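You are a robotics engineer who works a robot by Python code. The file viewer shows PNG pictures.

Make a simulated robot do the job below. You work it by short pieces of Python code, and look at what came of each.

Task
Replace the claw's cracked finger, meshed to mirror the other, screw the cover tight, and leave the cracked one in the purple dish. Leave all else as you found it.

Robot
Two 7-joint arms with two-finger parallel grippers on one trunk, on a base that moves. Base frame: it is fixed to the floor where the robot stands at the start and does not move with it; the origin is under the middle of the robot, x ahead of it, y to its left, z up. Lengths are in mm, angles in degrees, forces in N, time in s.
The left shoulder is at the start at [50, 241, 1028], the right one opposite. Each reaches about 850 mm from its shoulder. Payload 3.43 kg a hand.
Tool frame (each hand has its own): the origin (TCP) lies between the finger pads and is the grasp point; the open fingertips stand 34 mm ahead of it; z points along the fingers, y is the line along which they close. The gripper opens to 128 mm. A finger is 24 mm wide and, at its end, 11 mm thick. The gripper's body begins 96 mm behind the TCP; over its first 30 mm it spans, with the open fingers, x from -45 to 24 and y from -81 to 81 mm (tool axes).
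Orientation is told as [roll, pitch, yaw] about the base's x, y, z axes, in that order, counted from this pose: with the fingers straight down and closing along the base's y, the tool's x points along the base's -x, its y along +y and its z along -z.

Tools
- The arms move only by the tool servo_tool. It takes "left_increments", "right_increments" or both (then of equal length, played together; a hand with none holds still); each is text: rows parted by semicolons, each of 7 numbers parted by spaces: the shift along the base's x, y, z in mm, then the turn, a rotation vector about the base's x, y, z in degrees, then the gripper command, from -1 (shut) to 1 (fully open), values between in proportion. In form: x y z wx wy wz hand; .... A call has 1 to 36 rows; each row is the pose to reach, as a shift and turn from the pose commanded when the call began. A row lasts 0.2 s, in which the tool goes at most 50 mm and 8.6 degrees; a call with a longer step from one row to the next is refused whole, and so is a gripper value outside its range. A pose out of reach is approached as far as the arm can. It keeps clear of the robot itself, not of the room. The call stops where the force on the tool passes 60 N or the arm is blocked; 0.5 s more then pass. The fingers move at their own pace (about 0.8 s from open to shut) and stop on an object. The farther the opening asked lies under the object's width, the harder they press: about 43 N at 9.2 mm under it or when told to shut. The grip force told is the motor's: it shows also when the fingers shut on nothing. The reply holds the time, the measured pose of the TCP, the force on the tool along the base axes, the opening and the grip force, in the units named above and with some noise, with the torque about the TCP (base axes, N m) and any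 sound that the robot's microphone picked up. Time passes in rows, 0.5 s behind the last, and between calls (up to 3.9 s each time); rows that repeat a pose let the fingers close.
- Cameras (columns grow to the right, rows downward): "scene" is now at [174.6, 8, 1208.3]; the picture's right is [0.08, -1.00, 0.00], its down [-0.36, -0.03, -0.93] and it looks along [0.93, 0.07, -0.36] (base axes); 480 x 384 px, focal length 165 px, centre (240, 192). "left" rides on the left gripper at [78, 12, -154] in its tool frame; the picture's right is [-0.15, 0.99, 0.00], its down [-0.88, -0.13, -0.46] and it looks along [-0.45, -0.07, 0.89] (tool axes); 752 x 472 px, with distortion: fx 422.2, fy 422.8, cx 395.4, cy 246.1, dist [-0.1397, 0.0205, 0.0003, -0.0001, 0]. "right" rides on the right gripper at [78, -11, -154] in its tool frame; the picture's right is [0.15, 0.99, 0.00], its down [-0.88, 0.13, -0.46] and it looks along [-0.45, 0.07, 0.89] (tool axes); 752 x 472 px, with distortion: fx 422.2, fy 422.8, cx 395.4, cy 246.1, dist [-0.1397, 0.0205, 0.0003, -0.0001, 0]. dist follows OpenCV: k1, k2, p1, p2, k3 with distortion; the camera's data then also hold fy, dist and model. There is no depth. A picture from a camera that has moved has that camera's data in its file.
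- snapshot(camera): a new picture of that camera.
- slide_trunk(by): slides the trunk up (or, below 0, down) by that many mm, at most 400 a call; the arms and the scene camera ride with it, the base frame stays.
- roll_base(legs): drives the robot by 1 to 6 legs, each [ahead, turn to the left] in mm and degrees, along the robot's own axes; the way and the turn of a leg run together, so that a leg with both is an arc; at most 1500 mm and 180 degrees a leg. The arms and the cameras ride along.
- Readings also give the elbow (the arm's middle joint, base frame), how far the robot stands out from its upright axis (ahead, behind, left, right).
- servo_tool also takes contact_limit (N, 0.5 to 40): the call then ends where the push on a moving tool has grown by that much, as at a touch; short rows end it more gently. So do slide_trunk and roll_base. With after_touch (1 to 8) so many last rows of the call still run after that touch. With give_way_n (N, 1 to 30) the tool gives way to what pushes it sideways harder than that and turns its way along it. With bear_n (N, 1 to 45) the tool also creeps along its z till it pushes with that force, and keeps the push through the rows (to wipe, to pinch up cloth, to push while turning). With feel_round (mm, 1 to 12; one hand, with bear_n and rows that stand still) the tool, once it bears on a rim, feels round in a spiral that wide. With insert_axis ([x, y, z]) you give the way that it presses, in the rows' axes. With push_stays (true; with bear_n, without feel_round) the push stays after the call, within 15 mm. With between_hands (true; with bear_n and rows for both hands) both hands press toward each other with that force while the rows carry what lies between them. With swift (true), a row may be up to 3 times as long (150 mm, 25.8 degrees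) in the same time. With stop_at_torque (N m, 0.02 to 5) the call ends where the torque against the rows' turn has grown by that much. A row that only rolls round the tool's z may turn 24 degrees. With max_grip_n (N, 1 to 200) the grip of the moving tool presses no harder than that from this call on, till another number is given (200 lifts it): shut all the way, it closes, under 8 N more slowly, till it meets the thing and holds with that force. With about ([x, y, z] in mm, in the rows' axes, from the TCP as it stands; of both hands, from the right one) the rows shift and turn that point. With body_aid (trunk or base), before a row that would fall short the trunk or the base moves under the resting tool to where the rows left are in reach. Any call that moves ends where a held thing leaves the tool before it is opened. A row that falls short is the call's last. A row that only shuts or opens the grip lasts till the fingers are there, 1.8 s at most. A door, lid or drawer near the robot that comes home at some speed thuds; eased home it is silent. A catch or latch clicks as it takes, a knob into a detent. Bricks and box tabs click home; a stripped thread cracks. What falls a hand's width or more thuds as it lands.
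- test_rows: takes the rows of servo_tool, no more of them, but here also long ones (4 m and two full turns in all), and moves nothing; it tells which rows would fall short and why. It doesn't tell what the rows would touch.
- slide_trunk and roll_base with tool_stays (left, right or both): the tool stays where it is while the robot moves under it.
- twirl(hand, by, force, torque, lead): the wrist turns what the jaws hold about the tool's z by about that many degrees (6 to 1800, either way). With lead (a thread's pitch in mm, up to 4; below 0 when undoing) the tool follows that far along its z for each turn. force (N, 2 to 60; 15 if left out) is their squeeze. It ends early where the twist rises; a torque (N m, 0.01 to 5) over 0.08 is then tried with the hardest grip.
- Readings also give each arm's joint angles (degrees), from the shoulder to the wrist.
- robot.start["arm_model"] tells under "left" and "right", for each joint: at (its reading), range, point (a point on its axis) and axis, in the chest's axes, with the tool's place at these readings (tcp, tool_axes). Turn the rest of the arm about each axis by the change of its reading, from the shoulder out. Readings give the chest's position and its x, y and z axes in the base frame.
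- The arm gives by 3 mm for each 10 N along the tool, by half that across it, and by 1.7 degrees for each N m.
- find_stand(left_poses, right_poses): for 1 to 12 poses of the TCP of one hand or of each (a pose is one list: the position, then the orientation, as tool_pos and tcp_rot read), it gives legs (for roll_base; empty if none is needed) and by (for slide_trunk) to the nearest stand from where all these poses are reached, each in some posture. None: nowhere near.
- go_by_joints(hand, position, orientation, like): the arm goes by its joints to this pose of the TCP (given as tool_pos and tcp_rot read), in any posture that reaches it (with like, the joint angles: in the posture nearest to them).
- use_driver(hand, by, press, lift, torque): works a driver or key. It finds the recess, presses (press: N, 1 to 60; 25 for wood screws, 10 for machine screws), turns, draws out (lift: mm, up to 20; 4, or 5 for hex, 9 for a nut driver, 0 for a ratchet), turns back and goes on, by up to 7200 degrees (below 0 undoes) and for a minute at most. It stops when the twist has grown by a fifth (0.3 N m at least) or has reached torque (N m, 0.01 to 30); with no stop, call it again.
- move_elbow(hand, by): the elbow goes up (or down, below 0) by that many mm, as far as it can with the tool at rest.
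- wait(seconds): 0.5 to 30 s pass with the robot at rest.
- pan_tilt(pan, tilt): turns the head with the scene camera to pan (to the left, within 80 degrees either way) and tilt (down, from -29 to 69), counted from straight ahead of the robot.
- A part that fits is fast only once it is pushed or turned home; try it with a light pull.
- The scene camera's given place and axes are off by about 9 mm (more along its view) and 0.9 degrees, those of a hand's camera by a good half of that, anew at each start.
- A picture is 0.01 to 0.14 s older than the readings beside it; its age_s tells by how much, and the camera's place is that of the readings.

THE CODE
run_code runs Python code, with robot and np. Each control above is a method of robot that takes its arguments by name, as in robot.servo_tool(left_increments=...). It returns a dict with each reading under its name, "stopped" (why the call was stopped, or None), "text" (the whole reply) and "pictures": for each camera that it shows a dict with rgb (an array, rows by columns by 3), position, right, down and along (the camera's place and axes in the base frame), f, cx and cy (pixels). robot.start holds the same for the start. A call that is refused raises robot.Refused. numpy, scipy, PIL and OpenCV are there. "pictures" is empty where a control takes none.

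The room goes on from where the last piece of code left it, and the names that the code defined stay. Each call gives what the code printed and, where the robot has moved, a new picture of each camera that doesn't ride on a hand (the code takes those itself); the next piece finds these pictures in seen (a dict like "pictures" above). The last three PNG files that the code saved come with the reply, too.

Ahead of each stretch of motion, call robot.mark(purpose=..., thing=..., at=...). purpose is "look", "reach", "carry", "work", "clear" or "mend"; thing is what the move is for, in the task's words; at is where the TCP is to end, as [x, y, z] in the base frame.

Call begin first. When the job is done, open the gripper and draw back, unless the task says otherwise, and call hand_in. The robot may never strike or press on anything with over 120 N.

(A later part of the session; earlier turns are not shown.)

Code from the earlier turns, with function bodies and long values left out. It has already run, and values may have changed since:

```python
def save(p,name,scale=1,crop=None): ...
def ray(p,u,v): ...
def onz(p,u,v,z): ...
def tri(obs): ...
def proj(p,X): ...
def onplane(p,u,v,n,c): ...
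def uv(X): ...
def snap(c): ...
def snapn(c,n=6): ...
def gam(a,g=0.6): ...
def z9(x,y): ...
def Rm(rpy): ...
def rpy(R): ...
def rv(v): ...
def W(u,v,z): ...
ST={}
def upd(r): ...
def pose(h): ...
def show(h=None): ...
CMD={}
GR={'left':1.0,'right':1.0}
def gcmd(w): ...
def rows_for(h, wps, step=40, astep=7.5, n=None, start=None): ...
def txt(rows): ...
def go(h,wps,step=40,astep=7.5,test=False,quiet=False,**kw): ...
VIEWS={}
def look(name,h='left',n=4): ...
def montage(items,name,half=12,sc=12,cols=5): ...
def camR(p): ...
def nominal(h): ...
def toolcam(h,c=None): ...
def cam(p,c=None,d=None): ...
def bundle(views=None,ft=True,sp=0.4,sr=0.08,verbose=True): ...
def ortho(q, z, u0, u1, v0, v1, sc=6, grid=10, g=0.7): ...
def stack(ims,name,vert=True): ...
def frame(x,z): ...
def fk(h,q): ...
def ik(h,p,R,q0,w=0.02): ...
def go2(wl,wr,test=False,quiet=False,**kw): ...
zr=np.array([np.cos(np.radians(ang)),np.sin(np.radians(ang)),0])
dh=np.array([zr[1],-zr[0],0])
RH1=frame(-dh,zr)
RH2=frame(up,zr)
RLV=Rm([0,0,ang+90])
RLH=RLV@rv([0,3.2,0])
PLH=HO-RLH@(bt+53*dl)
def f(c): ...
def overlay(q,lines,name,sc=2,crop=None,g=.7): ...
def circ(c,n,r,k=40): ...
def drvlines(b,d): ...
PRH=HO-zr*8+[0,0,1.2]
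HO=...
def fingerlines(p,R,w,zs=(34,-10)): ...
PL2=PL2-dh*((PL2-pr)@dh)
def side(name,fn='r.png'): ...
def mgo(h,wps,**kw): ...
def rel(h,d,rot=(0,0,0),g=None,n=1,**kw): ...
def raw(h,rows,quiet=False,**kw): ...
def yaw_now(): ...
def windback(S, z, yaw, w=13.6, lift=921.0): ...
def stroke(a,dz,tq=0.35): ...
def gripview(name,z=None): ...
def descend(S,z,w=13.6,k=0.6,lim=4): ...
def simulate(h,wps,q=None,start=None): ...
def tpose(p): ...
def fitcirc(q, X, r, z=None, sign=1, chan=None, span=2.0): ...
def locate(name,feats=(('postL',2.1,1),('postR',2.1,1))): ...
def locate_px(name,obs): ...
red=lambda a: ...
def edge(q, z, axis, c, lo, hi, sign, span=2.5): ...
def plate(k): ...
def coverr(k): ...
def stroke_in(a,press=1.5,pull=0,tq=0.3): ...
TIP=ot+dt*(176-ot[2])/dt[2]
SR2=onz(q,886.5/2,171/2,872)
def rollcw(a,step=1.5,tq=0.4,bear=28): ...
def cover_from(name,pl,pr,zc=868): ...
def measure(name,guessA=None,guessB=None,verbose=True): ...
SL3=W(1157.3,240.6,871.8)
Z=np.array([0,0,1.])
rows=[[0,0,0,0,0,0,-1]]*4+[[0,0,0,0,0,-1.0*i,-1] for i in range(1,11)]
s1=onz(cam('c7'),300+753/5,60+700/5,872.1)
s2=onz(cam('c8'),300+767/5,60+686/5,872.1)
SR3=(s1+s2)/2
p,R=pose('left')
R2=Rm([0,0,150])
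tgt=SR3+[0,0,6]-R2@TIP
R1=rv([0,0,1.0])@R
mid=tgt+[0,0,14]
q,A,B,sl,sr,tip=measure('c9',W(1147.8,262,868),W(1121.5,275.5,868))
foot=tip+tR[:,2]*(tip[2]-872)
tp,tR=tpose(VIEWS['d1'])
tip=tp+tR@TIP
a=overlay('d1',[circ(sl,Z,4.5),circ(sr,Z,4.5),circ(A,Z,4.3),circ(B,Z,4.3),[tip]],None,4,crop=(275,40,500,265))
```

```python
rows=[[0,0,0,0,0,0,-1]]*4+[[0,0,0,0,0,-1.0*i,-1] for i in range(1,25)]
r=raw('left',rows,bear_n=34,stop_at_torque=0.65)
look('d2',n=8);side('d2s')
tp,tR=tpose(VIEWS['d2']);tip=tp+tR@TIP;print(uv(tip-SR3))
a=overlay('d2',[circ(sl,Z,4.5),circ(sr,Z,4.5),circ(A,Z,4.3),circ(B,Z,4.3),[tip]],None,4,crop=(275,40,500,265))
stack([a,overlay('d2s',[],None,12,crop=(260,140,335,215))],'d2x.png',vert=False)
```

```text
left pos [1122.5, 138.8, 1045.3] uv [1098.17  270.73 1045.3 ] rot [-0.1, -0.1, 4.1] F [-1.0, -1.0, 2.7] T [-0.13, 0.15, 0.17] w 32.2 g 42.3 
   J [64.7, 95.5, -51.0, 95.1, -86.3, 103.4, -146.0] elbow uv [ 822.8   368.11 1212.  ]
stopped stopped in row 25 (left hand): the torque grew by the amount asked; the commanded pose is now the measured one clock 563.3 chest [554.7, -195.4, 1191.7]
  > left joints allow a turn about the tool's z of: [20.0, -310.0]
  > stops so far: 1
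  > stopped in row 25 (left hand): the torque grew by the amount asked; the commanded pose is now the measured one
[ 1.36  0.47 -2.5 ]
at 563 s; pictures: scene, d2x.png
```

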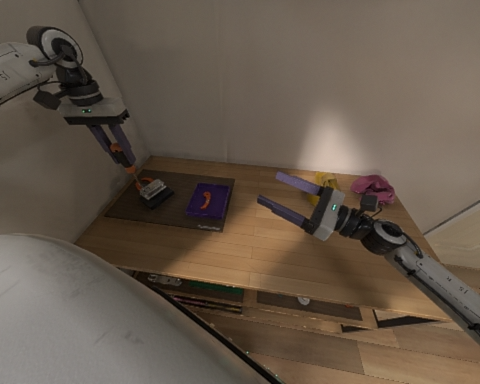

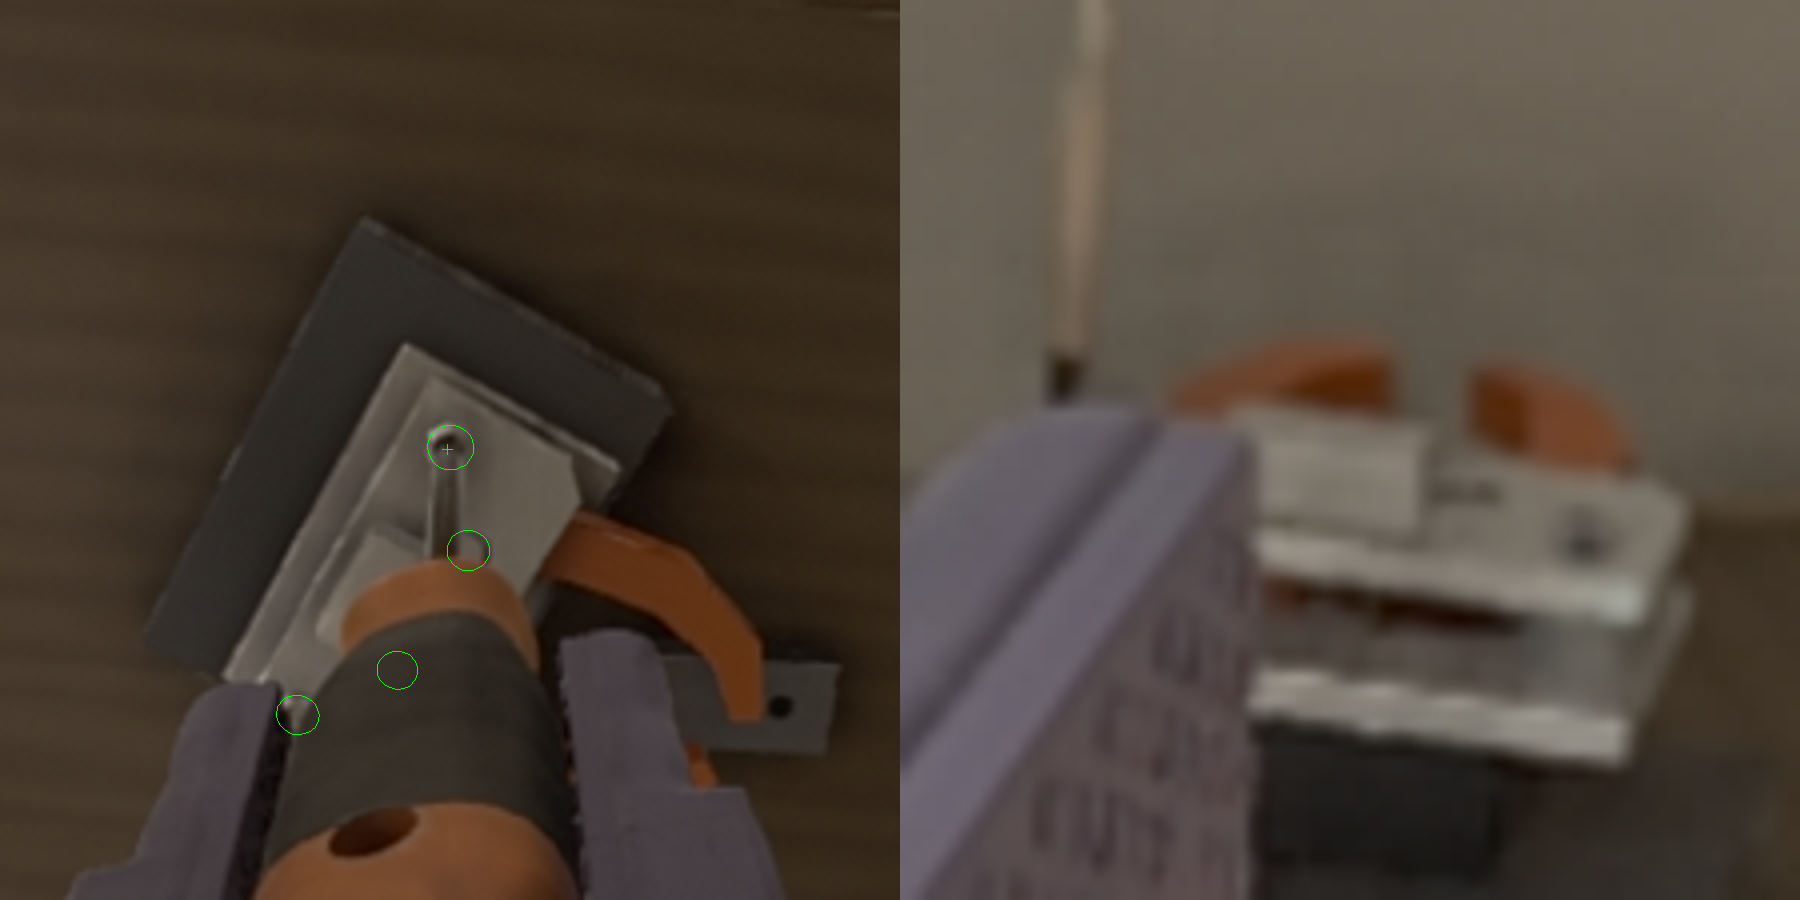

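```python
rows=[[0,0,0,0,0,0,-1]]*3+[[0,0,0,0,0,-1.0*i,-1] for i in range(1,17)]
r=raw('left',rows,bear_n=20,push_stays=True,stop_at_torque=0.8)
look('d3',n=8);side('d3s')
tp,tR=tpose(VIEWS['d3']);tip=tp+tR@TIP;print(uv(tip-SR3))
a=overlay('d3',[circ(sl,Z,4.5),circ(sr,Z,4.5),circ(A,Z,4.3),circ(B,Z,4.3),[tip]],None,4,crop=(275,40,500,265))
stack([a,overlay('d3s',[],None,12,crop=(260,140,335,215))],'d3x.png',vert=False)
```

```text
left pos [1121.9, 139.0, 1045.3] uv [1097.55  270.86 1045.3 ] rot [-0.3, -0.3, -10.0] F [-2.5, 0.0, 18.2] T [-0.11, 0.39, 0.76] w 32.2 g 42.9 
   J [63.8, 95.6, -50.5, 94.7, -86.1, 102.8, -160.6] elbow uv [ 817.44  366.67 1209.8 ]
stopped None clock 568.6 chest [554.2, -195.7, 1193.2]
  > left joints allow a turn about the tool's z of: [10.0, -330.0]
  > stops so far: 1
[ 1.14  0.38 -2.7 ]
at 569 s; pictures: scene, d3x.png
```

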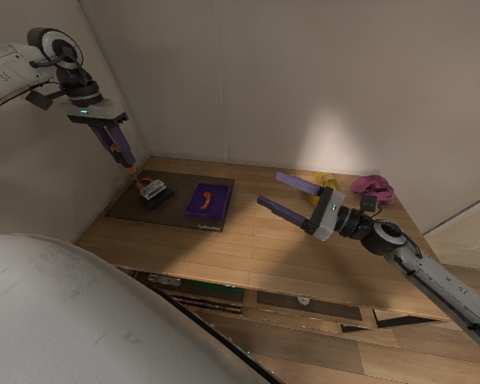

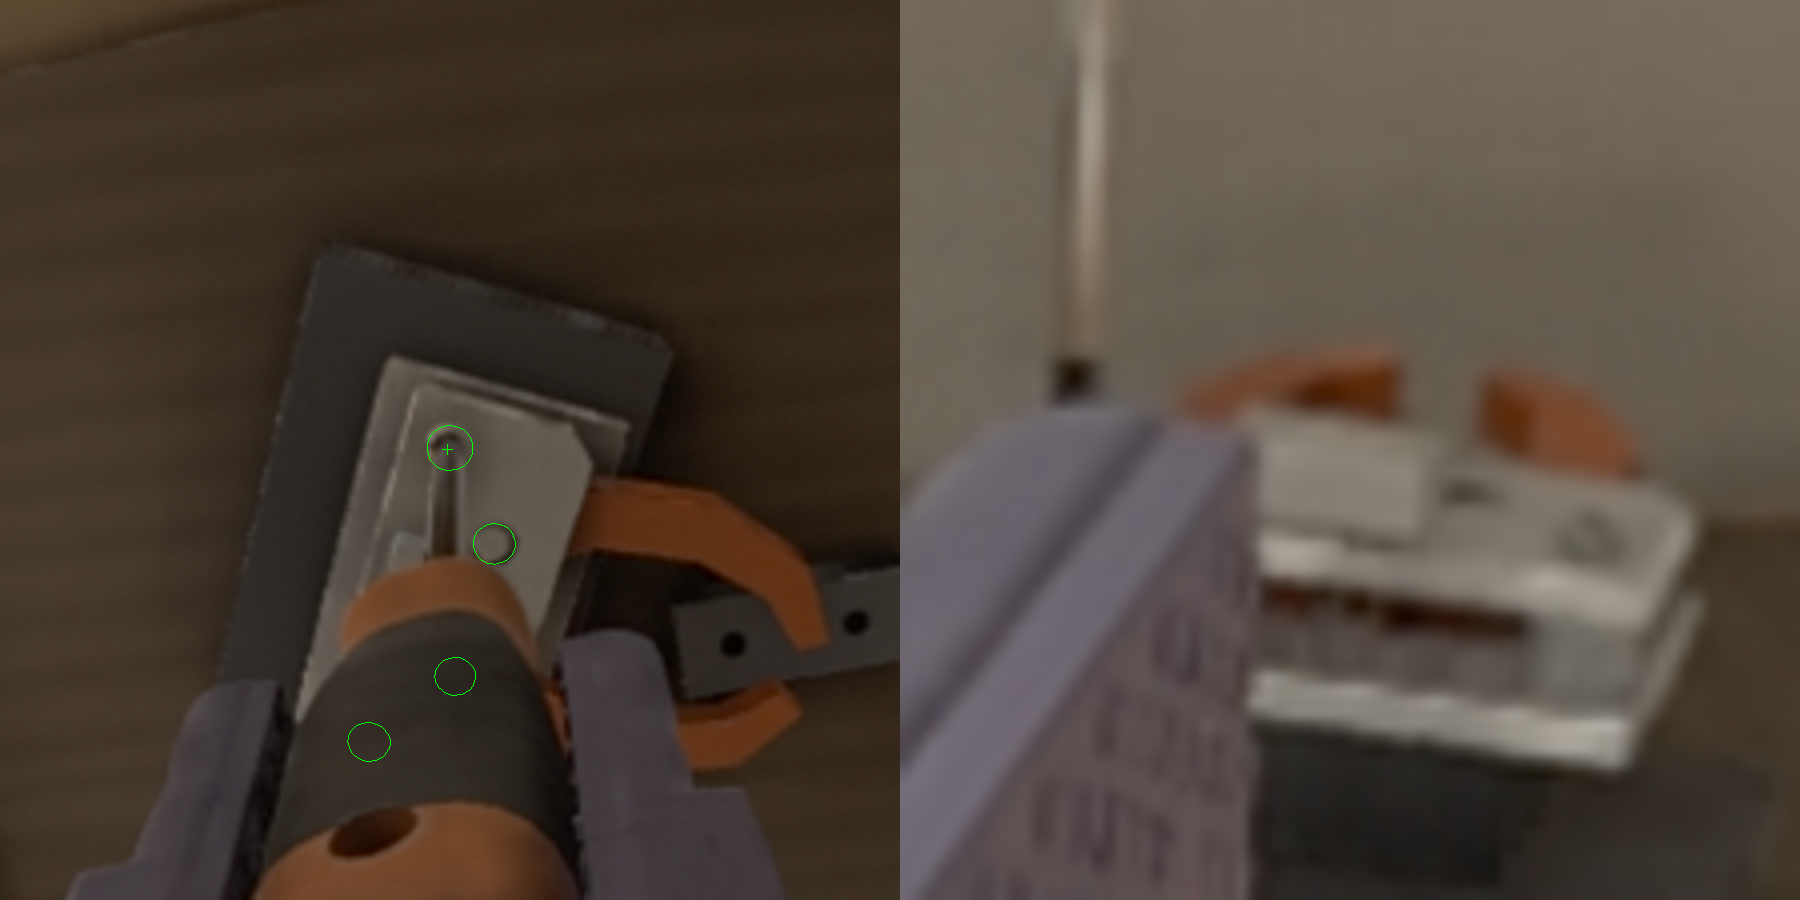

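```python
rows=[[0,0,0,0,0,3,-1],[0,0,9,0,0,3,-1],[0,0,17,0,0,3,-1]]+[[0,0,17,0,0,3+21.5*i,-1] for i in range(1,6)]
raw('left',rows)
look('d4',n=8)
q=cam('d4');tp,tR=tpose(VIEWS['d4']);tip=tp+tR@TIP;foot=tip+tR[:,2]*(tip[2]-872);print(uv(tip-SR3))
overlay(q,[circ(A,Z,4.3),circ(B,Z,4.3),circ(sl,Z,4.5),circ(sr,Z,4.5),[tip],circ(foot,Z,2.3)],'d4x.png',10,crop=(300,70,430,180));
```

```text
left pos [1123.2, 138.9, 1053.8] uv [1098.85  270.91 1053.8 ] rot [0.2, -0.5, 98.5] F [0.4, 0.1, -0.7] T [-0.02, 0.0, 0.01] w 32.2 g 43.1 
   J [60.3, 94.6, -45.3, 94.3, -86.7, 105.4, -51.4] elbow uv [ 827.3   367.54 1213.3 ]
stopped None clock 570.6 chest [555.6, -195.0, 1192.3]
  > left joints allow a turn about the tool's z of: [120.0, -220.0]
  > stops so far: 1
[1.01 3.44 4.83]
at 571 s; pictures: scene, d4x.png
```

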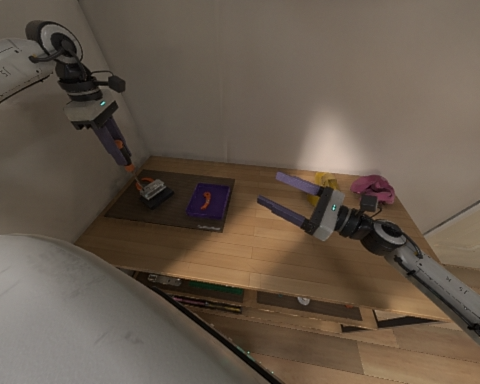

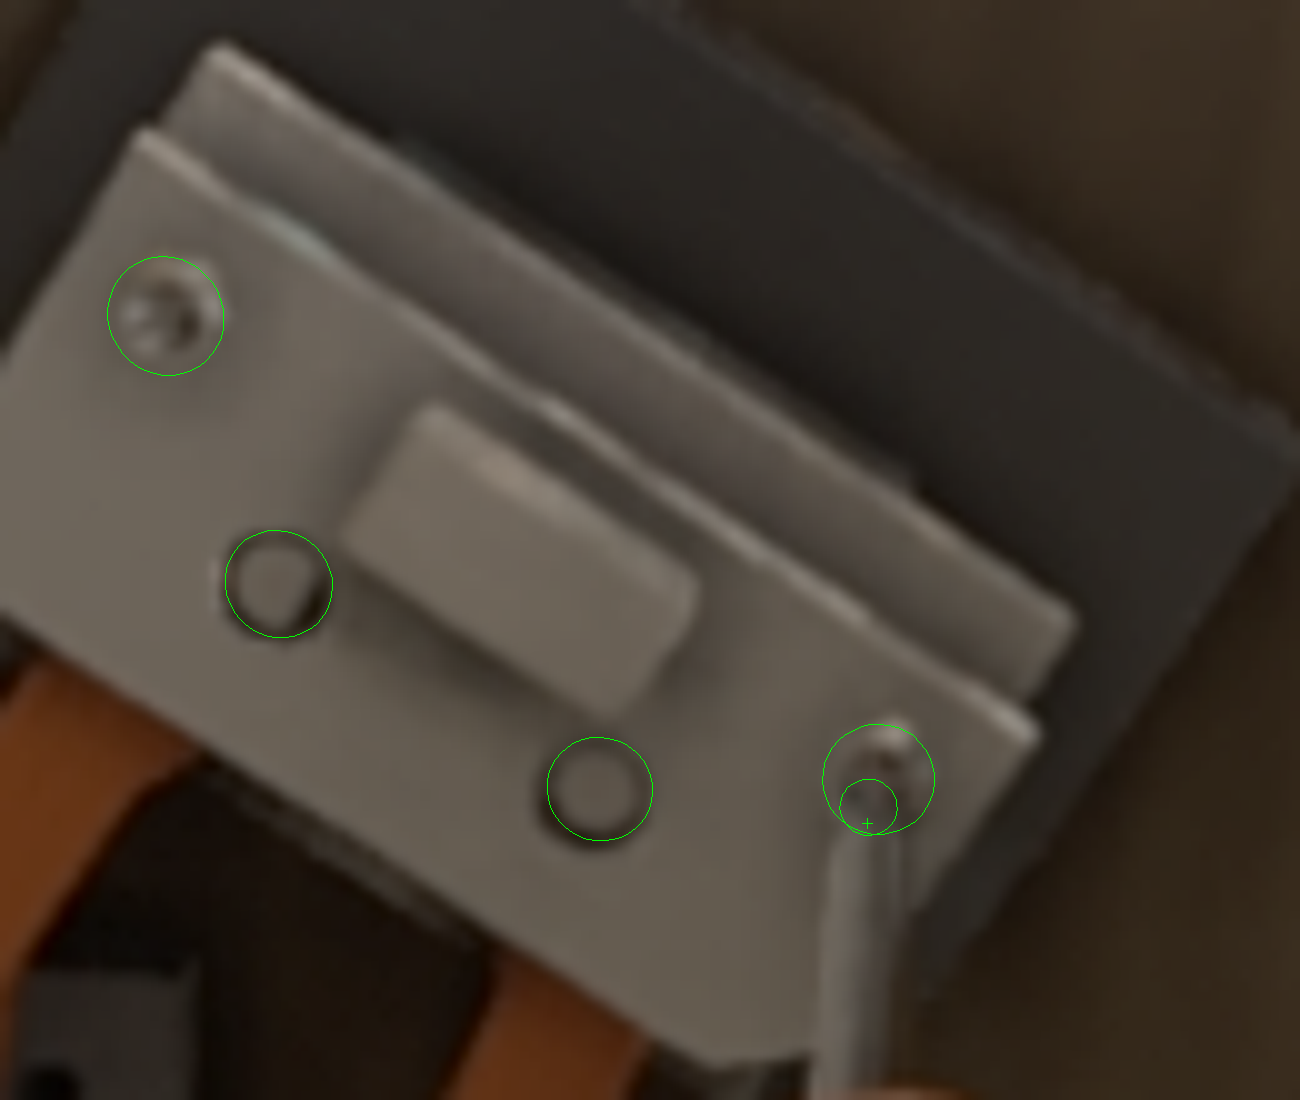

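```python
raw('left',[[-0.3,-1.4,0,0,0,0,-1]],quiet=True)
r=upd(robot.use_driver(hand='left',by=28,press=15,lift=5,torque=1.0));CMD.pop('left',None);show('left')
look('d5',n=8);side('d5s')
tp,tR=tpose(VIEWS['d5']);tip=tp+tR@TIP;print(uv(tip-SR3))
a=overlay('d5',[circ(sl,Z,4.5),circ(sr,Z,4.5),circ(A,Z,4.3),circ(B,Z,4.3),[tip]],None,4,crop=(275,40,500,265))
stack([a,overlay('d5s',[],None,12,crop=(260,140,335,215))],'d5x.png',vert=False)
```

```text
left pos [1119.8, 137.1, 1046.2] uv [1095.69  268.72 1046.2 ] rot [0.3, 0.6, -117.9] F [-0.2, 0.4, -0.3] T [0.11, 0.01, 0.0] w 32.2 g 42.5 
   J [51.6, 97.7, -40.3, 96.6, -84.5, 100.5, 92.5] elbow uv [ 815.88  367.89 1222.1 ]
stopped None clock 586.3 chest [555.6, -194.9, 1192.3]
  > stops so far: 1
  > turned: 25.0
[-0.6   0.78 -2.44]
at 586 s; pictures: scene, d5x.png
```

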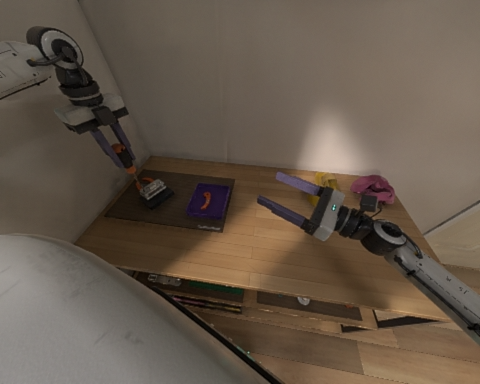

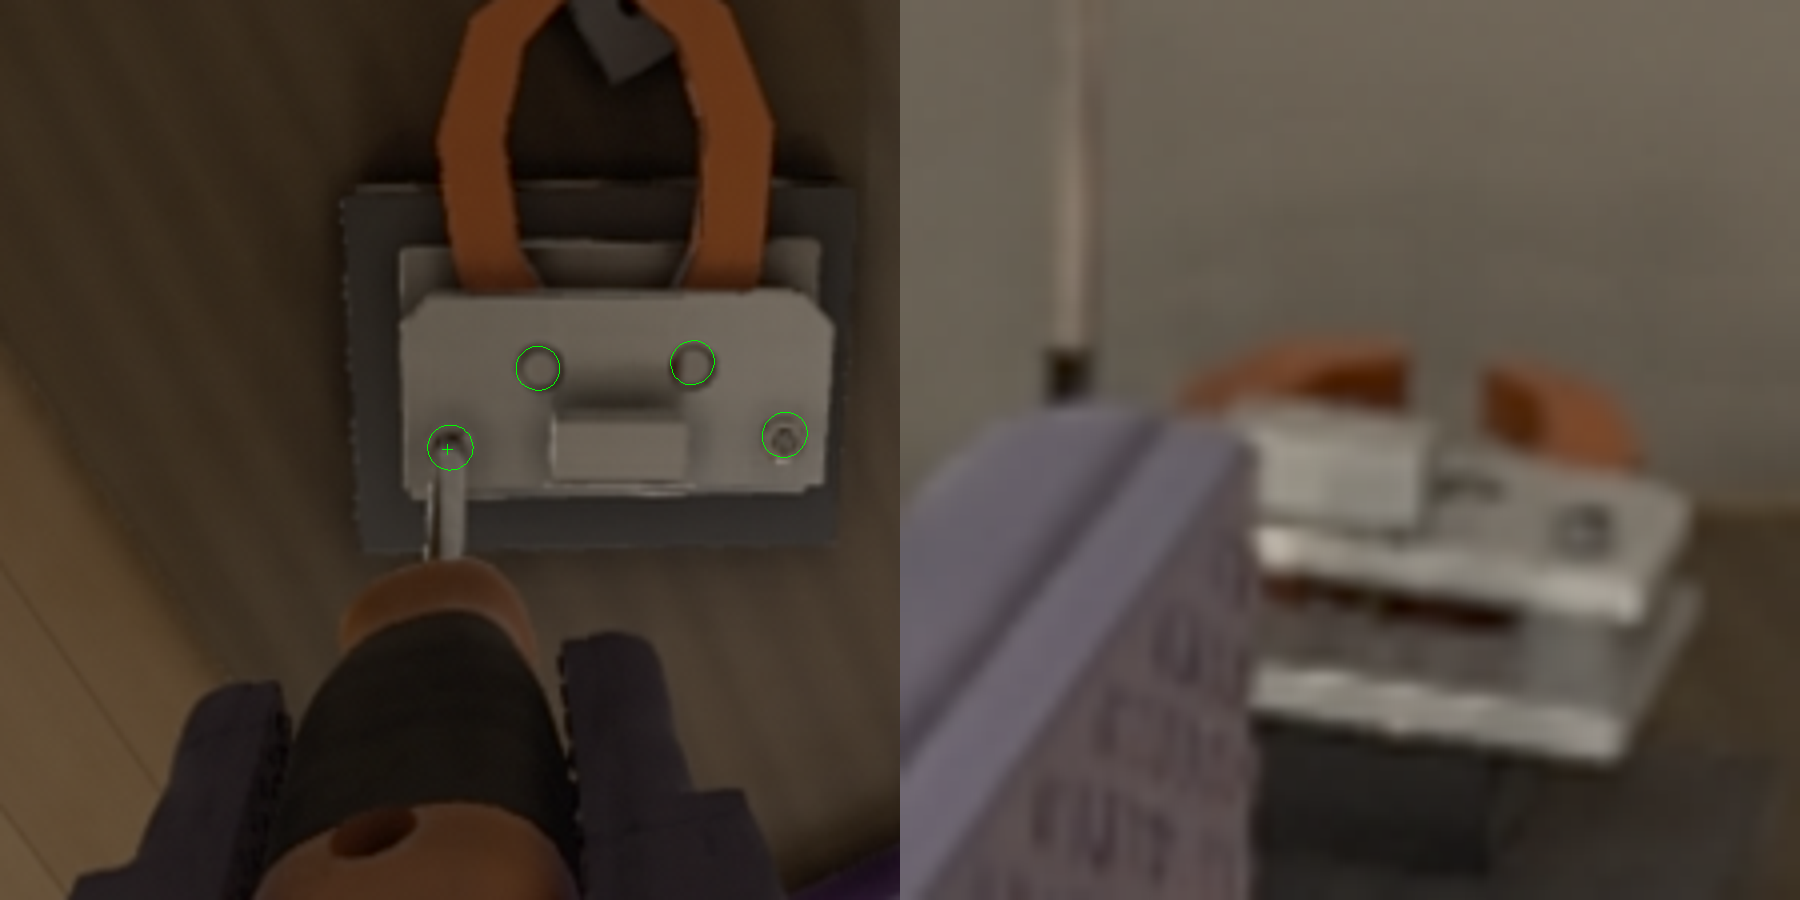

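```python
rows=[[0,0,0,0,0,0,-1]]*2+[[0,0,0,0,0,-1.2*i,-1] for i in range(1,19)]+[[0,0,0,0,0,-21.6,-1]]
r=raw('left',rows,bear_n=14,push_stays=True,stop_at_torque=1.25)
def chk(n):
    look(n,n=8);side(n+'s')
    q,A2,B2,sl2,sr2,tip=measure(n,A,B)
    a=overlay(n,[circ(sl,Z,4.5),circ(sr,Z,4.5),circ(A,Z,4.3),circ(B,Z,4.3),[tip]],None,4,crop=(275,20,500,245))
    stack([a,overlay(n+'s',[],None,12,crop=(260,140,335,215))],n+'x.png',vert=False)
measure('d5',A,B);chk('d6')
```

```text
left pos [1119.4, 138.6, 1045.7] uv [1095.11  270.17 1045.7 ] rot [0.5, 0.7, -136.9] F [0.9, 1.5, 14.2] T [0.17, 0.01, 0.97] w 32.2 g 42.4 
   J [51.0, 98.1, -40.3, 96.3, -84.0, 99.7, 73.1] elbow uv [ 815.87  366.28 1223.8 ]
stopped None clock 591.7 chest [553.2, -196.6, 1192.3]
  > left joints allow a turn about the tool's z of: [240.0, -100.0]
  > stops so far: 1
d5 A [1146.95  259.9   868.  ] B [1120.8   274.35  868.  ] d 29.88 ang -28.9 sl [1155.98  238.8   871.8 ] tip-sl [-58.97  31.08  -2.14] tip-sr [-1.2  -0.84 -2.14]
d6 A [1147.85  259.85  868.  ] B [1121.7  274.6  868. ] d 30.02 ang -29.4 sl [1156.63  238.71  871.8 ] tip-sl [-58.8   31.91  -2.17] tip-sr [-1.32 -0.52 -2.17]
at 592 s; pictures: scene, d6x.png
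```

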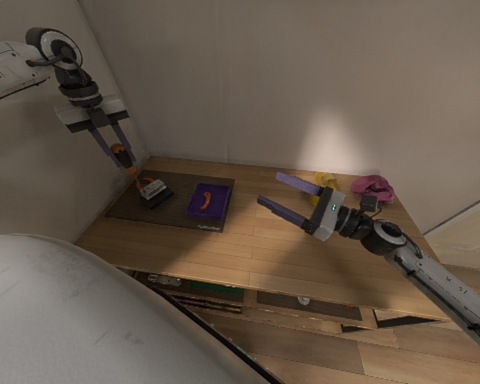

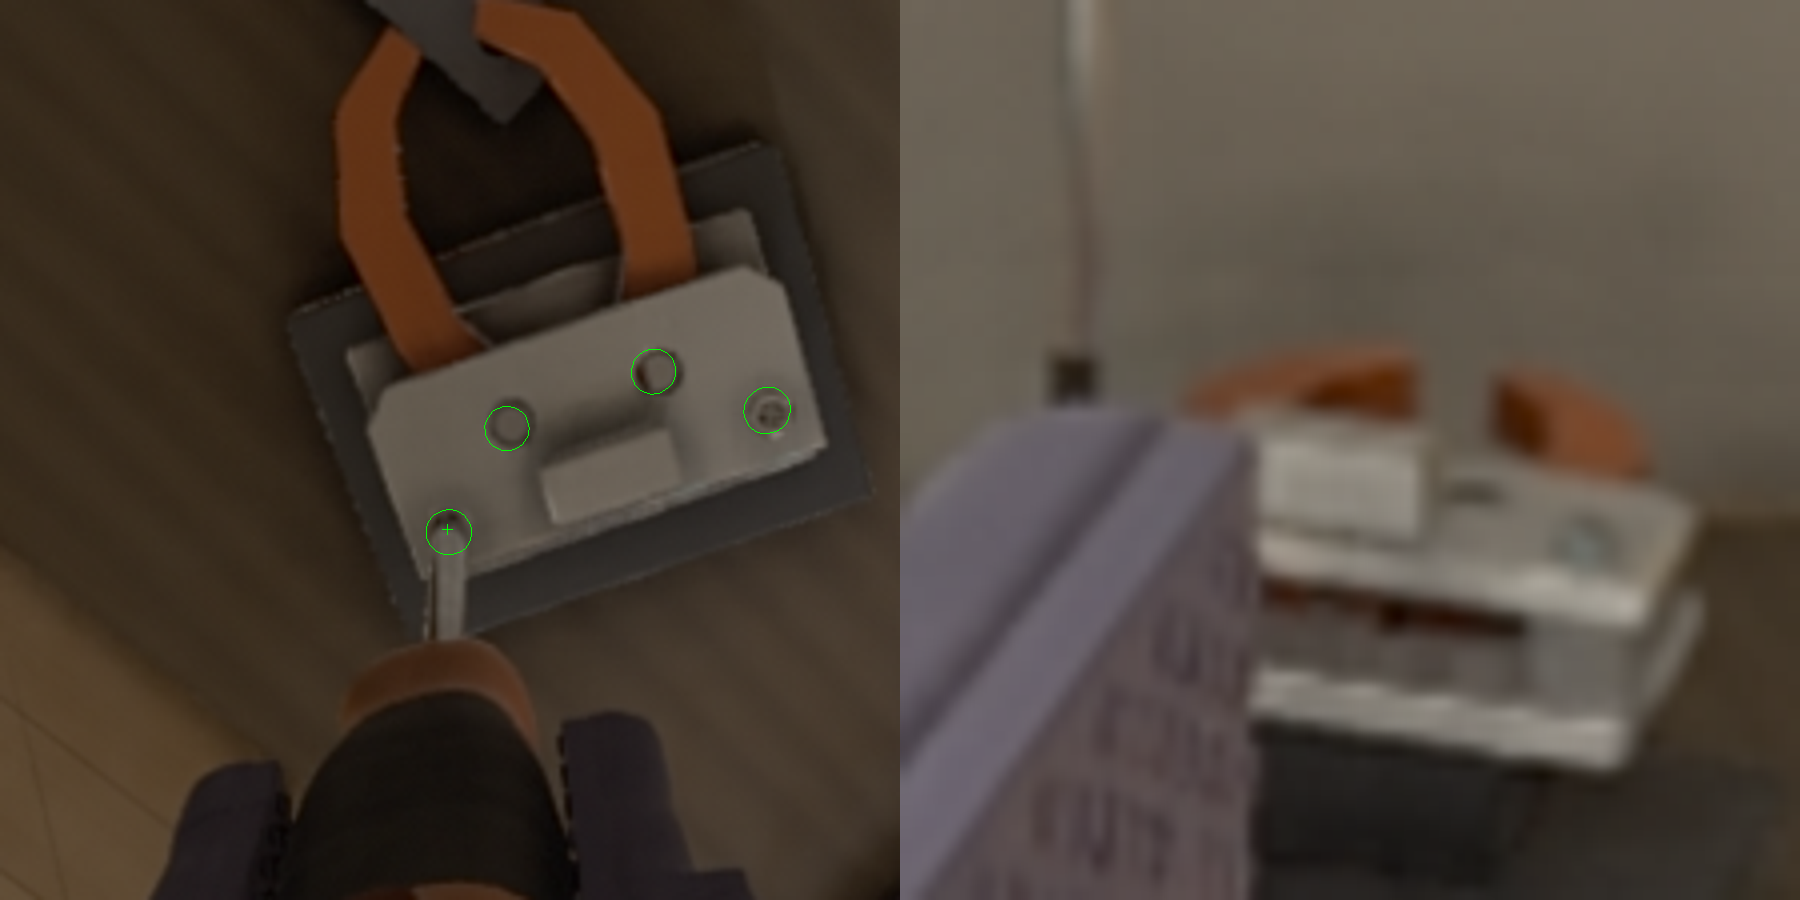

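```python
for k in 'HO PRH PR PLH PL2 zr dh PG'.split(): print(k,globals()[k])
for k in 'RLH RLV RL2 RH1 RH2 RG'.split(): print(k,rpy(globals()[k]),globals()[k].T.round(3).tolist())
print(CMD.keys(),GR)
print(pose('right'))
```

```text
HO [1055.53 -261.8  1011.2 ]
PRH [1051.17 -268.51 1011.2 ]
PR [1050.6  -268.14 1011.2 ]
PLH [1028.33 -244.14 1030.78]
PL2 [1054.89 -263.95 1028.01]
zr [0.54 0.84 0.  ]
dh [ 0.84 -0.54  0.  ]
PG [1284.36   78.78  844.  ]
RLH [  0.    3.2 147. ] [[0.837, -0.544, 0.056], [-0.545, -0.839, 0.0], [0.047, -0.03, -0.998]]
RLV [  0.   0. 147.] [[0.839, -0.545, 0.0], [-0.545, -0.839, 0.0], [0.0, 0.0, -1.0]]
RL2 [  1.82   0.   147.  ] [[0.839, -0.545, 0.0], [-0.544, -0.838, 0.032], [-0.017, -0.027, -0.999]]
RH1 [ 90.   0. -33.] [[-0.839, 0.545, -0.0], [-0.0, 0.0, 1.0], [0.545, 0.839, 0.0]]
RH2 [123.  90.   0.] [[0.0, 0.0, 1.0], [0.839, -0.545, 0.0], [0.545, 0.839, 0.0]]
RG [ 0.    0.   82.14] [[-0.137, -0.991, 0.0], [-0.991, 0.137, 0.0], [0.0, 0.0, -1.0]]
dict_keys(['right']) {'left': -1, 'right': 0.5625}
(array([1011.5, -325.8, 1011.1]), array([[-0.  ,  0.84,  0.54],
       [-0.  , -0.54,  0.84],
       [ 1.  ,  0.  ,  0.  ]]))
at 592 s; pictures: none, as the robot has not moved
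```

```python
ims=[]
for n in ('c6','c9'):
    tp,tR=tpose(VIEWS[n]);q=cam(n+'s');b=tp+tR@np.array([0,0,-29.]);d=tR[:,2]
    ims.append(overlay(q,drvlines(b,d)+[[b-d*6]],None,6,crop=(265,15,365,195)))
stack(ims,'e1x.png',vert=False)
p,R=pose('left')
PL3=np.array([HO[0],HO[1],1028.])
wl=[(p+[0,0,45],R,-1,2),(W(1090,170,1090),Rm([0,0,200]),-1,4),(PL3+[0,0,25]+zr*90,Rm([0,0,155]),-1,8),(PL3+[0,0,4]+zr*25,RLV,-1,2),(PL3,RLV,-1,2)]
go('left',wl,test=True)
print(simulate('left',wl))
```

```text
18 every row is in reach
[(array([1095.,  270., 1068.]), array([ 53.,  96., -36.,  95., -85., 105.,  73.]), array([ 819.,  364., 1220.]), np.float64(0.0)), (array([1095.,  270., 1091.]), array([ 55.,  94., -33.,  93., -87., 111.,  73.]), array([ 829.,  361., 1213.]), np.float64(0.0)), (array([1094.,  245., 1091.]), array([ 56.,  91., -32.,  96., -87., 113.,  72.]), array([ 840.,  356., 1204.]), np.float64(0.0)), (array([1093.,  220., 1090.]), array([ 63.,  88., -38.,  98., -87., 115.,  71.]), array([ 853.,  351., 1197.]), np.float64(0.1)), (array([1091.,  195., 1090.]), array([ 78.,  86., -53., 101., -86., 115.,  70.]), array([ 864.,  345., 1197.]), np.float64(0.1)), (array([1090.,  170., 1090.]), array([ 83.,  83., -58., 102., -85., 115.,  69.]), array([ 876.,  337., 1198.]), np.float64(0.0)), (array([1094.,  142., 1085.]), array([ 83.,  80., -58., 103., -85., 115.,  68.]), array([ 892.,  326., 1195.]), np.float64(0.0)), (array([1097.,  114., 1081.]), array([ 83.,  76., -59., 104., -86., 114.,  66.]), array([ 909.,  313., 1192.]), np.float64(0.0)), (array([1101.,   86., 1076.]), array([ 83.,  71., -60., 104., -86., 114.,  65.]), array([ 926.,  298., 1190.]), np.float64(0.0)), (array([1104.,   58., 1072.]), array([ 83.,  67., -60., 103., -87., 113.,  62.]), array([ 943.,  281., 1187.]),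 np.float64(0.0)), (array([1108.,   30., 1067.]), array([ 83.,  63., -61., 102., -88., 113.,  60.]), array([ 958.,  262., 1185.]), np.float64(0.0)), (array([1112.,    2., 1062.]), array([ 84.,  58., -62., 100., -89., 113.,  57.]), array([ 972.,  242., 1183.]), np.float64(0.0)), (array([1115.,  -26., 1058.]), array([ 84.,  53., -63.,  98., -90., 112.,  54.]), array([ 984.,  220., 1181.]), np.float64(0.0)), (array([1119.,  -54., 1053.]), array([ 84.,  49., -64.,  96., -92., 111.,  50.]), array([ 995.,  197., 1180.]), np.float64(0.0)), (array([1104.,  -83., 1042.]), array([ 83.,  45., -65.,  97., -92., 110.,  51.]), array([1002.,  180., 1175.]), np.float64(0.0)), (array([1090., -113., 1032.]), array([ 83.,  41., -66.,  98., -93., 109.,  51.]), array([1008.,  160., 1170.]), np.float64(0.0)), (array([1085., -124., 1030.]), array([ 83.,  40., -67.,  98., -93., 109.,  53.]), array([1010.,  151., 1169.]), np.float64(0.0)), (array([1079., -135., 1028.]), array([ 83.,  38., -67.,  98., -93., 109.,  54.]), array([1012.,  142., 1168.]), np.float64(0.0))]
at 592 s; pictures: scene, e1x.png
```

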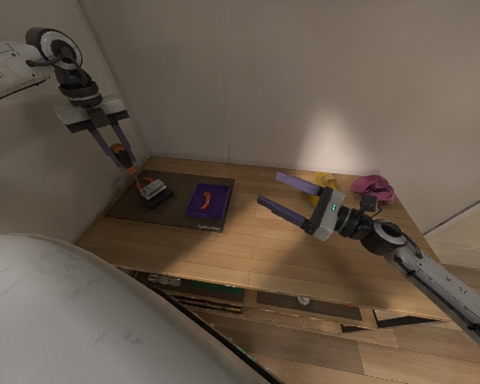

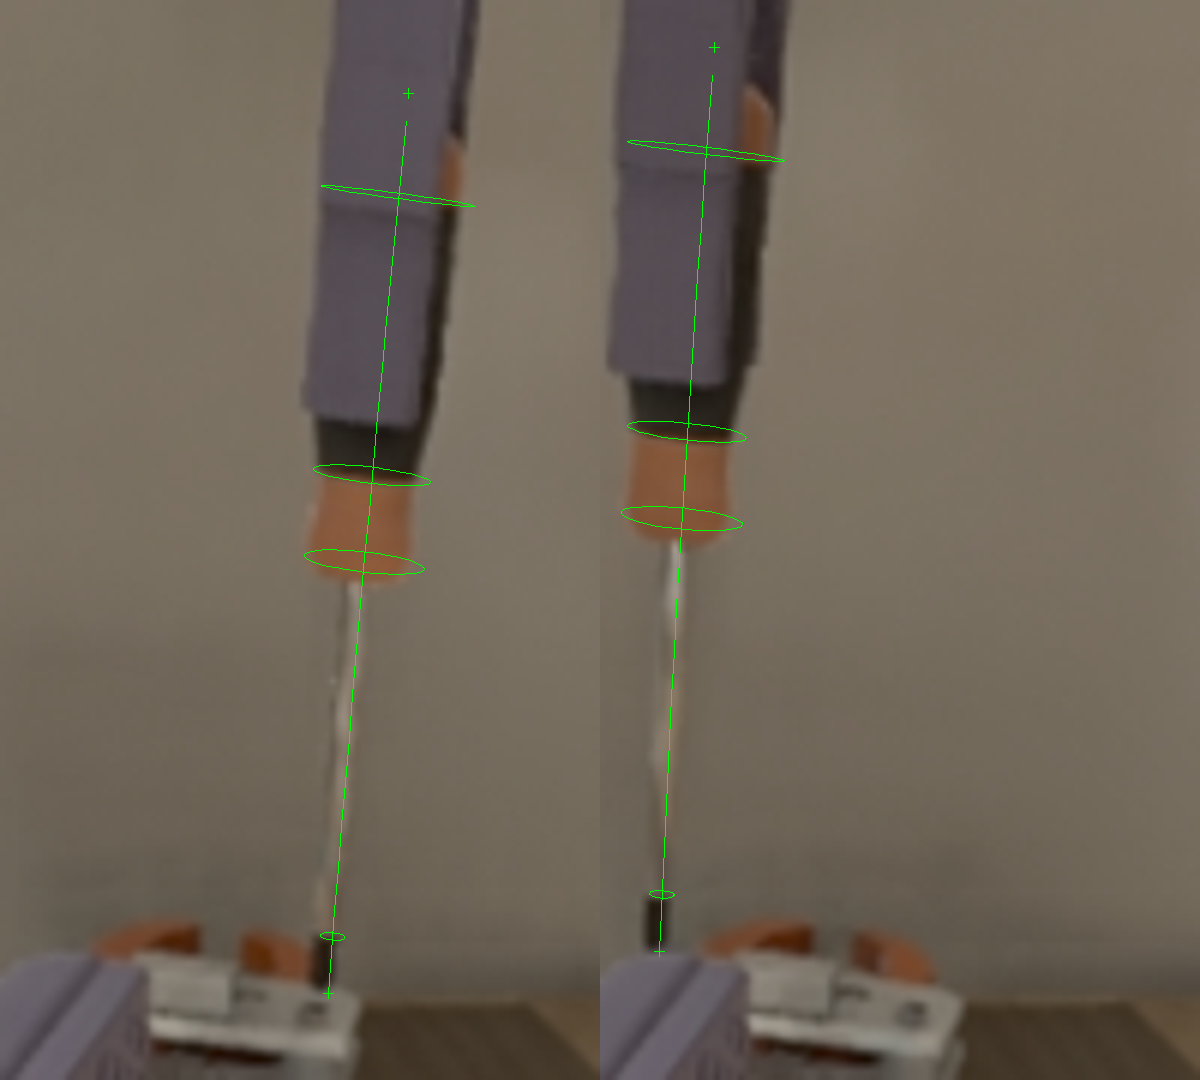

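```python
p,R=pose('left')
CMD['left']=(p-[0,0,6]+W(0.7,0.7,0),rv([0,0,-2.5])@R)
PL3=np.array([PL2[0],PL2[1],1032.])
Ru=rv([0,0,1.5])@R
robot.mark(purpose='carry',thing='screwdriver, to regrip it for laying down',at=[float(x) for x in PL3])
wl=[(p-[0,0,3],Ru,-1,1),(p+[0,0,10],Ru,-1,1),(p+[0,0,45]+W(0,-12,0),rv([0,0,-4])@R,-1,1),(W(1090,170,1090),Rm([0,0,200]),-1,4),(PL3+[0,0,25]+zr*90,Rm([0,0,155]),-1,8),(PL3+[0,0,4]+zr*25,RLV,-1,2),(PL3,RLV,-1,2)]
wr=[(None,None,None,13),(None,None,gcmd(52),6)]
go2(wl,wr)
look('e2r','right',4);save(VIEWS['e2r'],'e2r.png',2)
```

```text
left pos [1055.6, -266.7, 1029.6] uv [1079.75 -139.84 1029.6 ] rot [0.1, -0.4, 147.1] F [-0.2, -0.1, -0.7] T [0.03, 0.03, 0.03] w 32.2 g 43.1 
   J [91.4, 38.8, -78.5, 96.9, -87.0, 102.3, 54.6] elbow uv [1013.85  144.26 1203.9 ]
right pos [1011.5, -324.5, 1010.6] uv [1042.81 -202.45 1010.6 ] rot [115.9, 89.9, -7.0] F [-0.6, -0.4, -0.1] T [-0.02, -0.01, -0.02] w 51.8 g 0.1 
   J [51.7, 28.8, -71.2, 92.5, -32.2, 27.8, -90.9] elbow uv [ 685.14 -577.04 1022.7 ]
stopped None clock 595.8 chest [555.1, -195.6, 1190.9]
  > left joints allow a turn about the tool's z of: [220.0, -120.0]
  > right joints allow a turn about the tool's z of: [330.0, -100.0]
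  > stops so far: 1
at 596 s; pictures: scene, e2r.png
```

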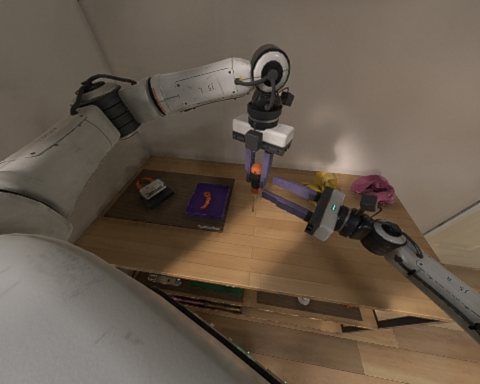

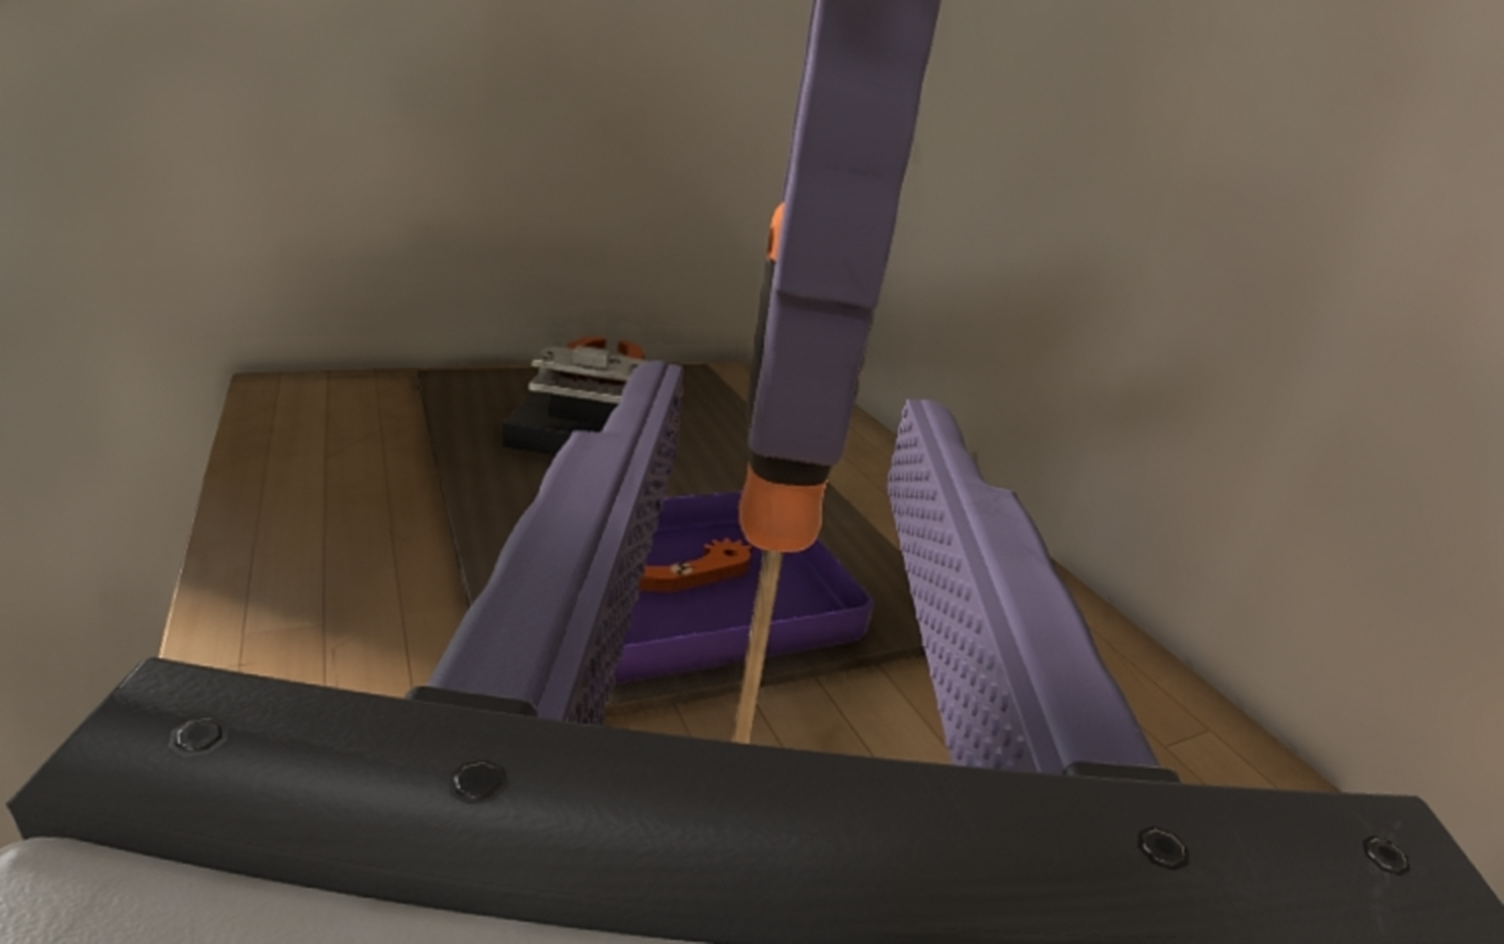

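```python
p,R=pose('left')
PR3=PRH+dh*((p-PRH)@dh)-zr*2+[0,0,-2.4]
robot.mark(purpose='reach',thing='screwdriver handle (hand-over)',at=[float(x) for x in PR3])
go('right',[(PR3-zr*20,RH2,None,2),(PR3,RH2,None,2),(PR3,RH2,-1,1),(PR3,RH2,-1,1)],quiet=True)
show()
look('e3r','right',4);save(VIEWS['e3r'],'e3r.png',2)
```

```text
left pos [1056.6, -264.6, 1028.6] uv [1080.5  -137.63 1028.6 ] rot [0.2, -0.5, 147.1] F [-1.0, 0.7, -0.5] T [0.02, 0.08, 0.02] w 32.2 g 42.2 
   J [91.4, 39.0, -78.5, 96.9, -86.9, 102.3, 54.6] elbow uv [1013.85  144.26 1203.9 ]
right pos [1053.0, -270.6, 1008.1] uv [1077.63 -144.02 1008.1 ] rot [111.3, 89.8, -11.8] F [1.6, -0.3, 0.2] T [0.0, 0.0, -0.02] w 28.4 g 43.3 
   J [53.9, 17.5, -73.4, 84.0, -34.5, 24.6, -89.9] elbow uv [ 730.4  -532.56 1018.6 ]
stopped None clock 597.8 chest [555.2, -195.4, 1190.9]
  > left_mean force: [-1.35, 1.37, -0.79]
  > right_mean force: [1.4, -0.67, 0.1]
  > right joints allow a turn about the tool's z of: [330.0, -100.0]
  > stops so far: 1
at 598 s; pictures: scene, e3r.png
```

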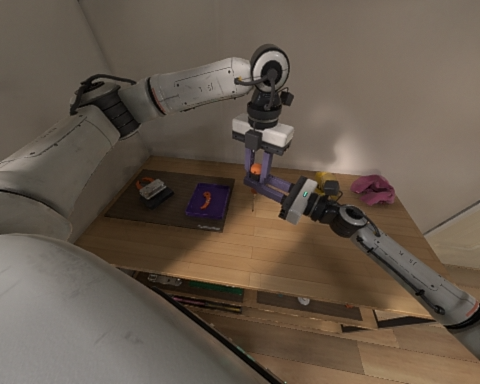

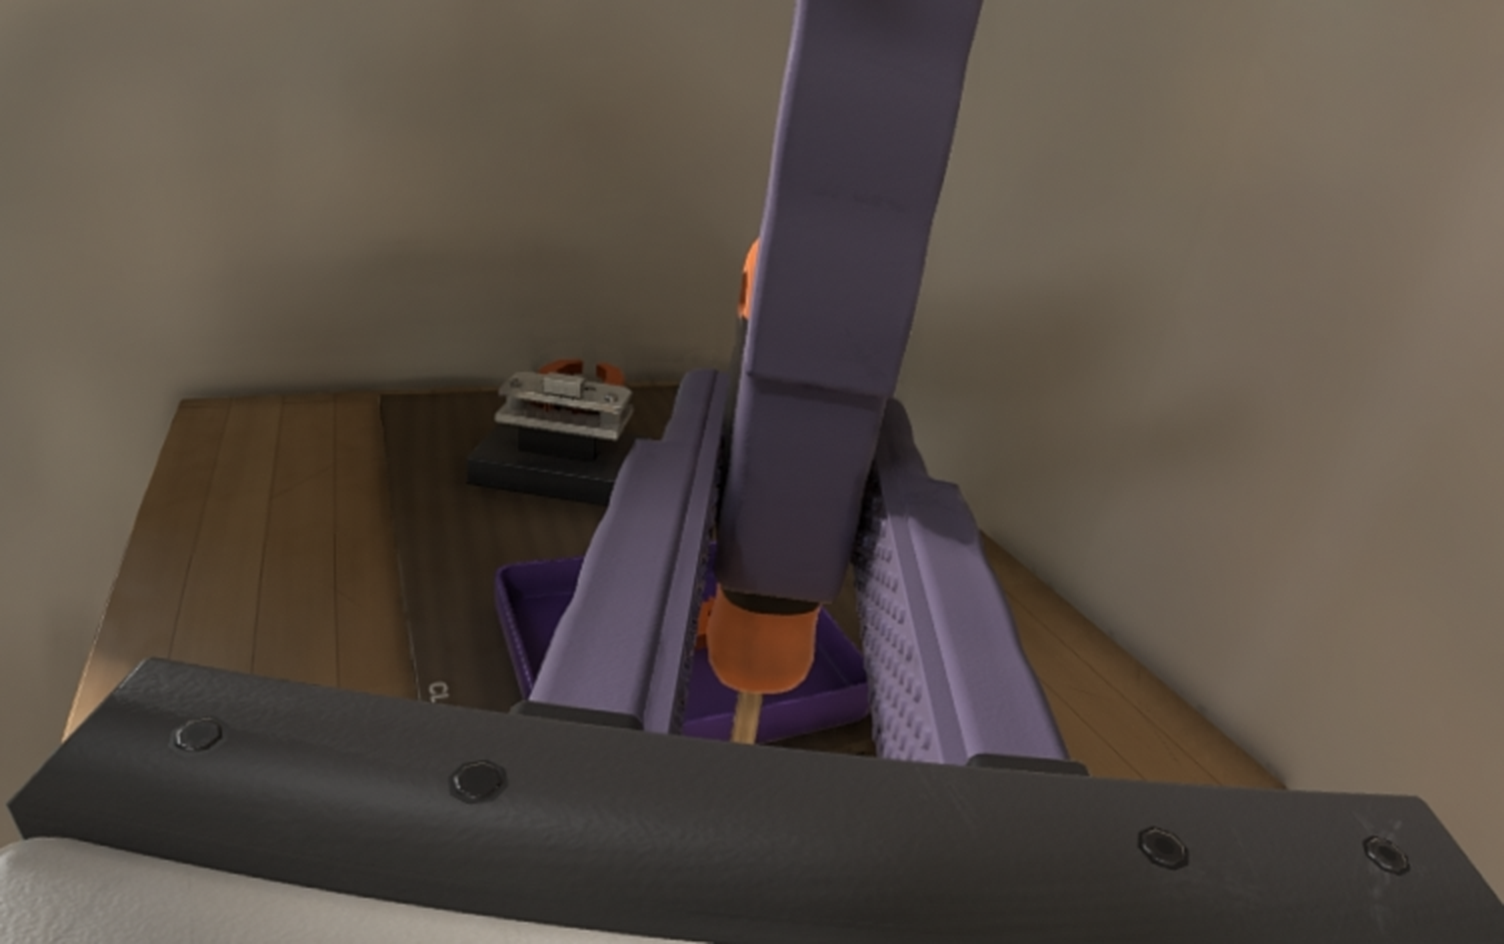

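```python
pl,Rl=pose('left');pr,Rr=pose('right')
off=Rr.T@(pl+Rl@np.array([0,0,-29.])-pr);print('butt in right tool',off)
robot.mark(purpose='clear',thing='screwdriver (hand-over)',at=[float(x) for x in pl+[0,0,80]])
g=gcmd(50)
raw('left',[[0,0,0,0,0,0,g],[0,0,15,0,0,0,g],[0,0,45,0,0,0,g],[0,0,80,0,0,0,g]],quiet=True)
print(ST['stopped'],ST['right_grip_width'],ST['left_grip_width'],ST['left_ft_force'])
if not ST['stopped'] and ST['right_grip_width']>26:
    prc=CMD['right'][0]
    PLH3=PLH+(pr-PRH)+zr*(off[2]-8)
    robot.mark(purpose='carry',thing='screwdriver, turn it level',at=[float(x) for x in prc])
    go2([(PLH3-RLH[:,2]*80,RLH,gcmd(56),11)],[(prc,RH1,None,11)])
    look('e4',n=4);look('e4r','right',4)
    pr,Rr=pose('right');b=pr+Rr@off;d=-Rr[:,0]
    stack([overlay('e4',drvlines(b,d),None,2),overlay('e4r',drvlines(b,d),None,2)],'e4x.png')
```

```text
butt in right tool [49.49  0.15  7.16]
None 28.4 50.4 [0.2, -1.1, -0.8]
left pos [1026.7, -245.1, 1106.1] uv [1048.5  -121.81 1106.1 ] rot [-0.2, 2.8, 147.2] F [0.5, 0.8, 0.1] T [0.02, 0.01, 0.02] w 56.3 g 0.0 
   J [108.1, 42.8, -85.5, 104.0, -75.2, 101.6, 59.3] elbow uv [ 997.64  170.42 1269.  ]
right pos [1053.8, -270.6, 1006.1] uv [1078.43 -143.92 1006.1 ] rot [90.0, -0.3, -32.9] F [0.1, -0.5, 0.1] T [-0.01, 0.04, -0.01] w 28.4 g 43.0 
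   J [42.9, 12.5, -57.3, 83.8, -61.7, 33.8, -164.1] elbow uv [ 712.22 -500.09  977.5 ]
stopped None clock 602.6 chest [555.4, -194.1, 1193.1]
  > left joints allow a turn about the tool's z of: [230.0, -110.0]
  > right joints allow a turn about the tool's z of: [360.0, -10.0]
  > stops so far: 1
at 603 s; pictures: scene, e4x.png
```

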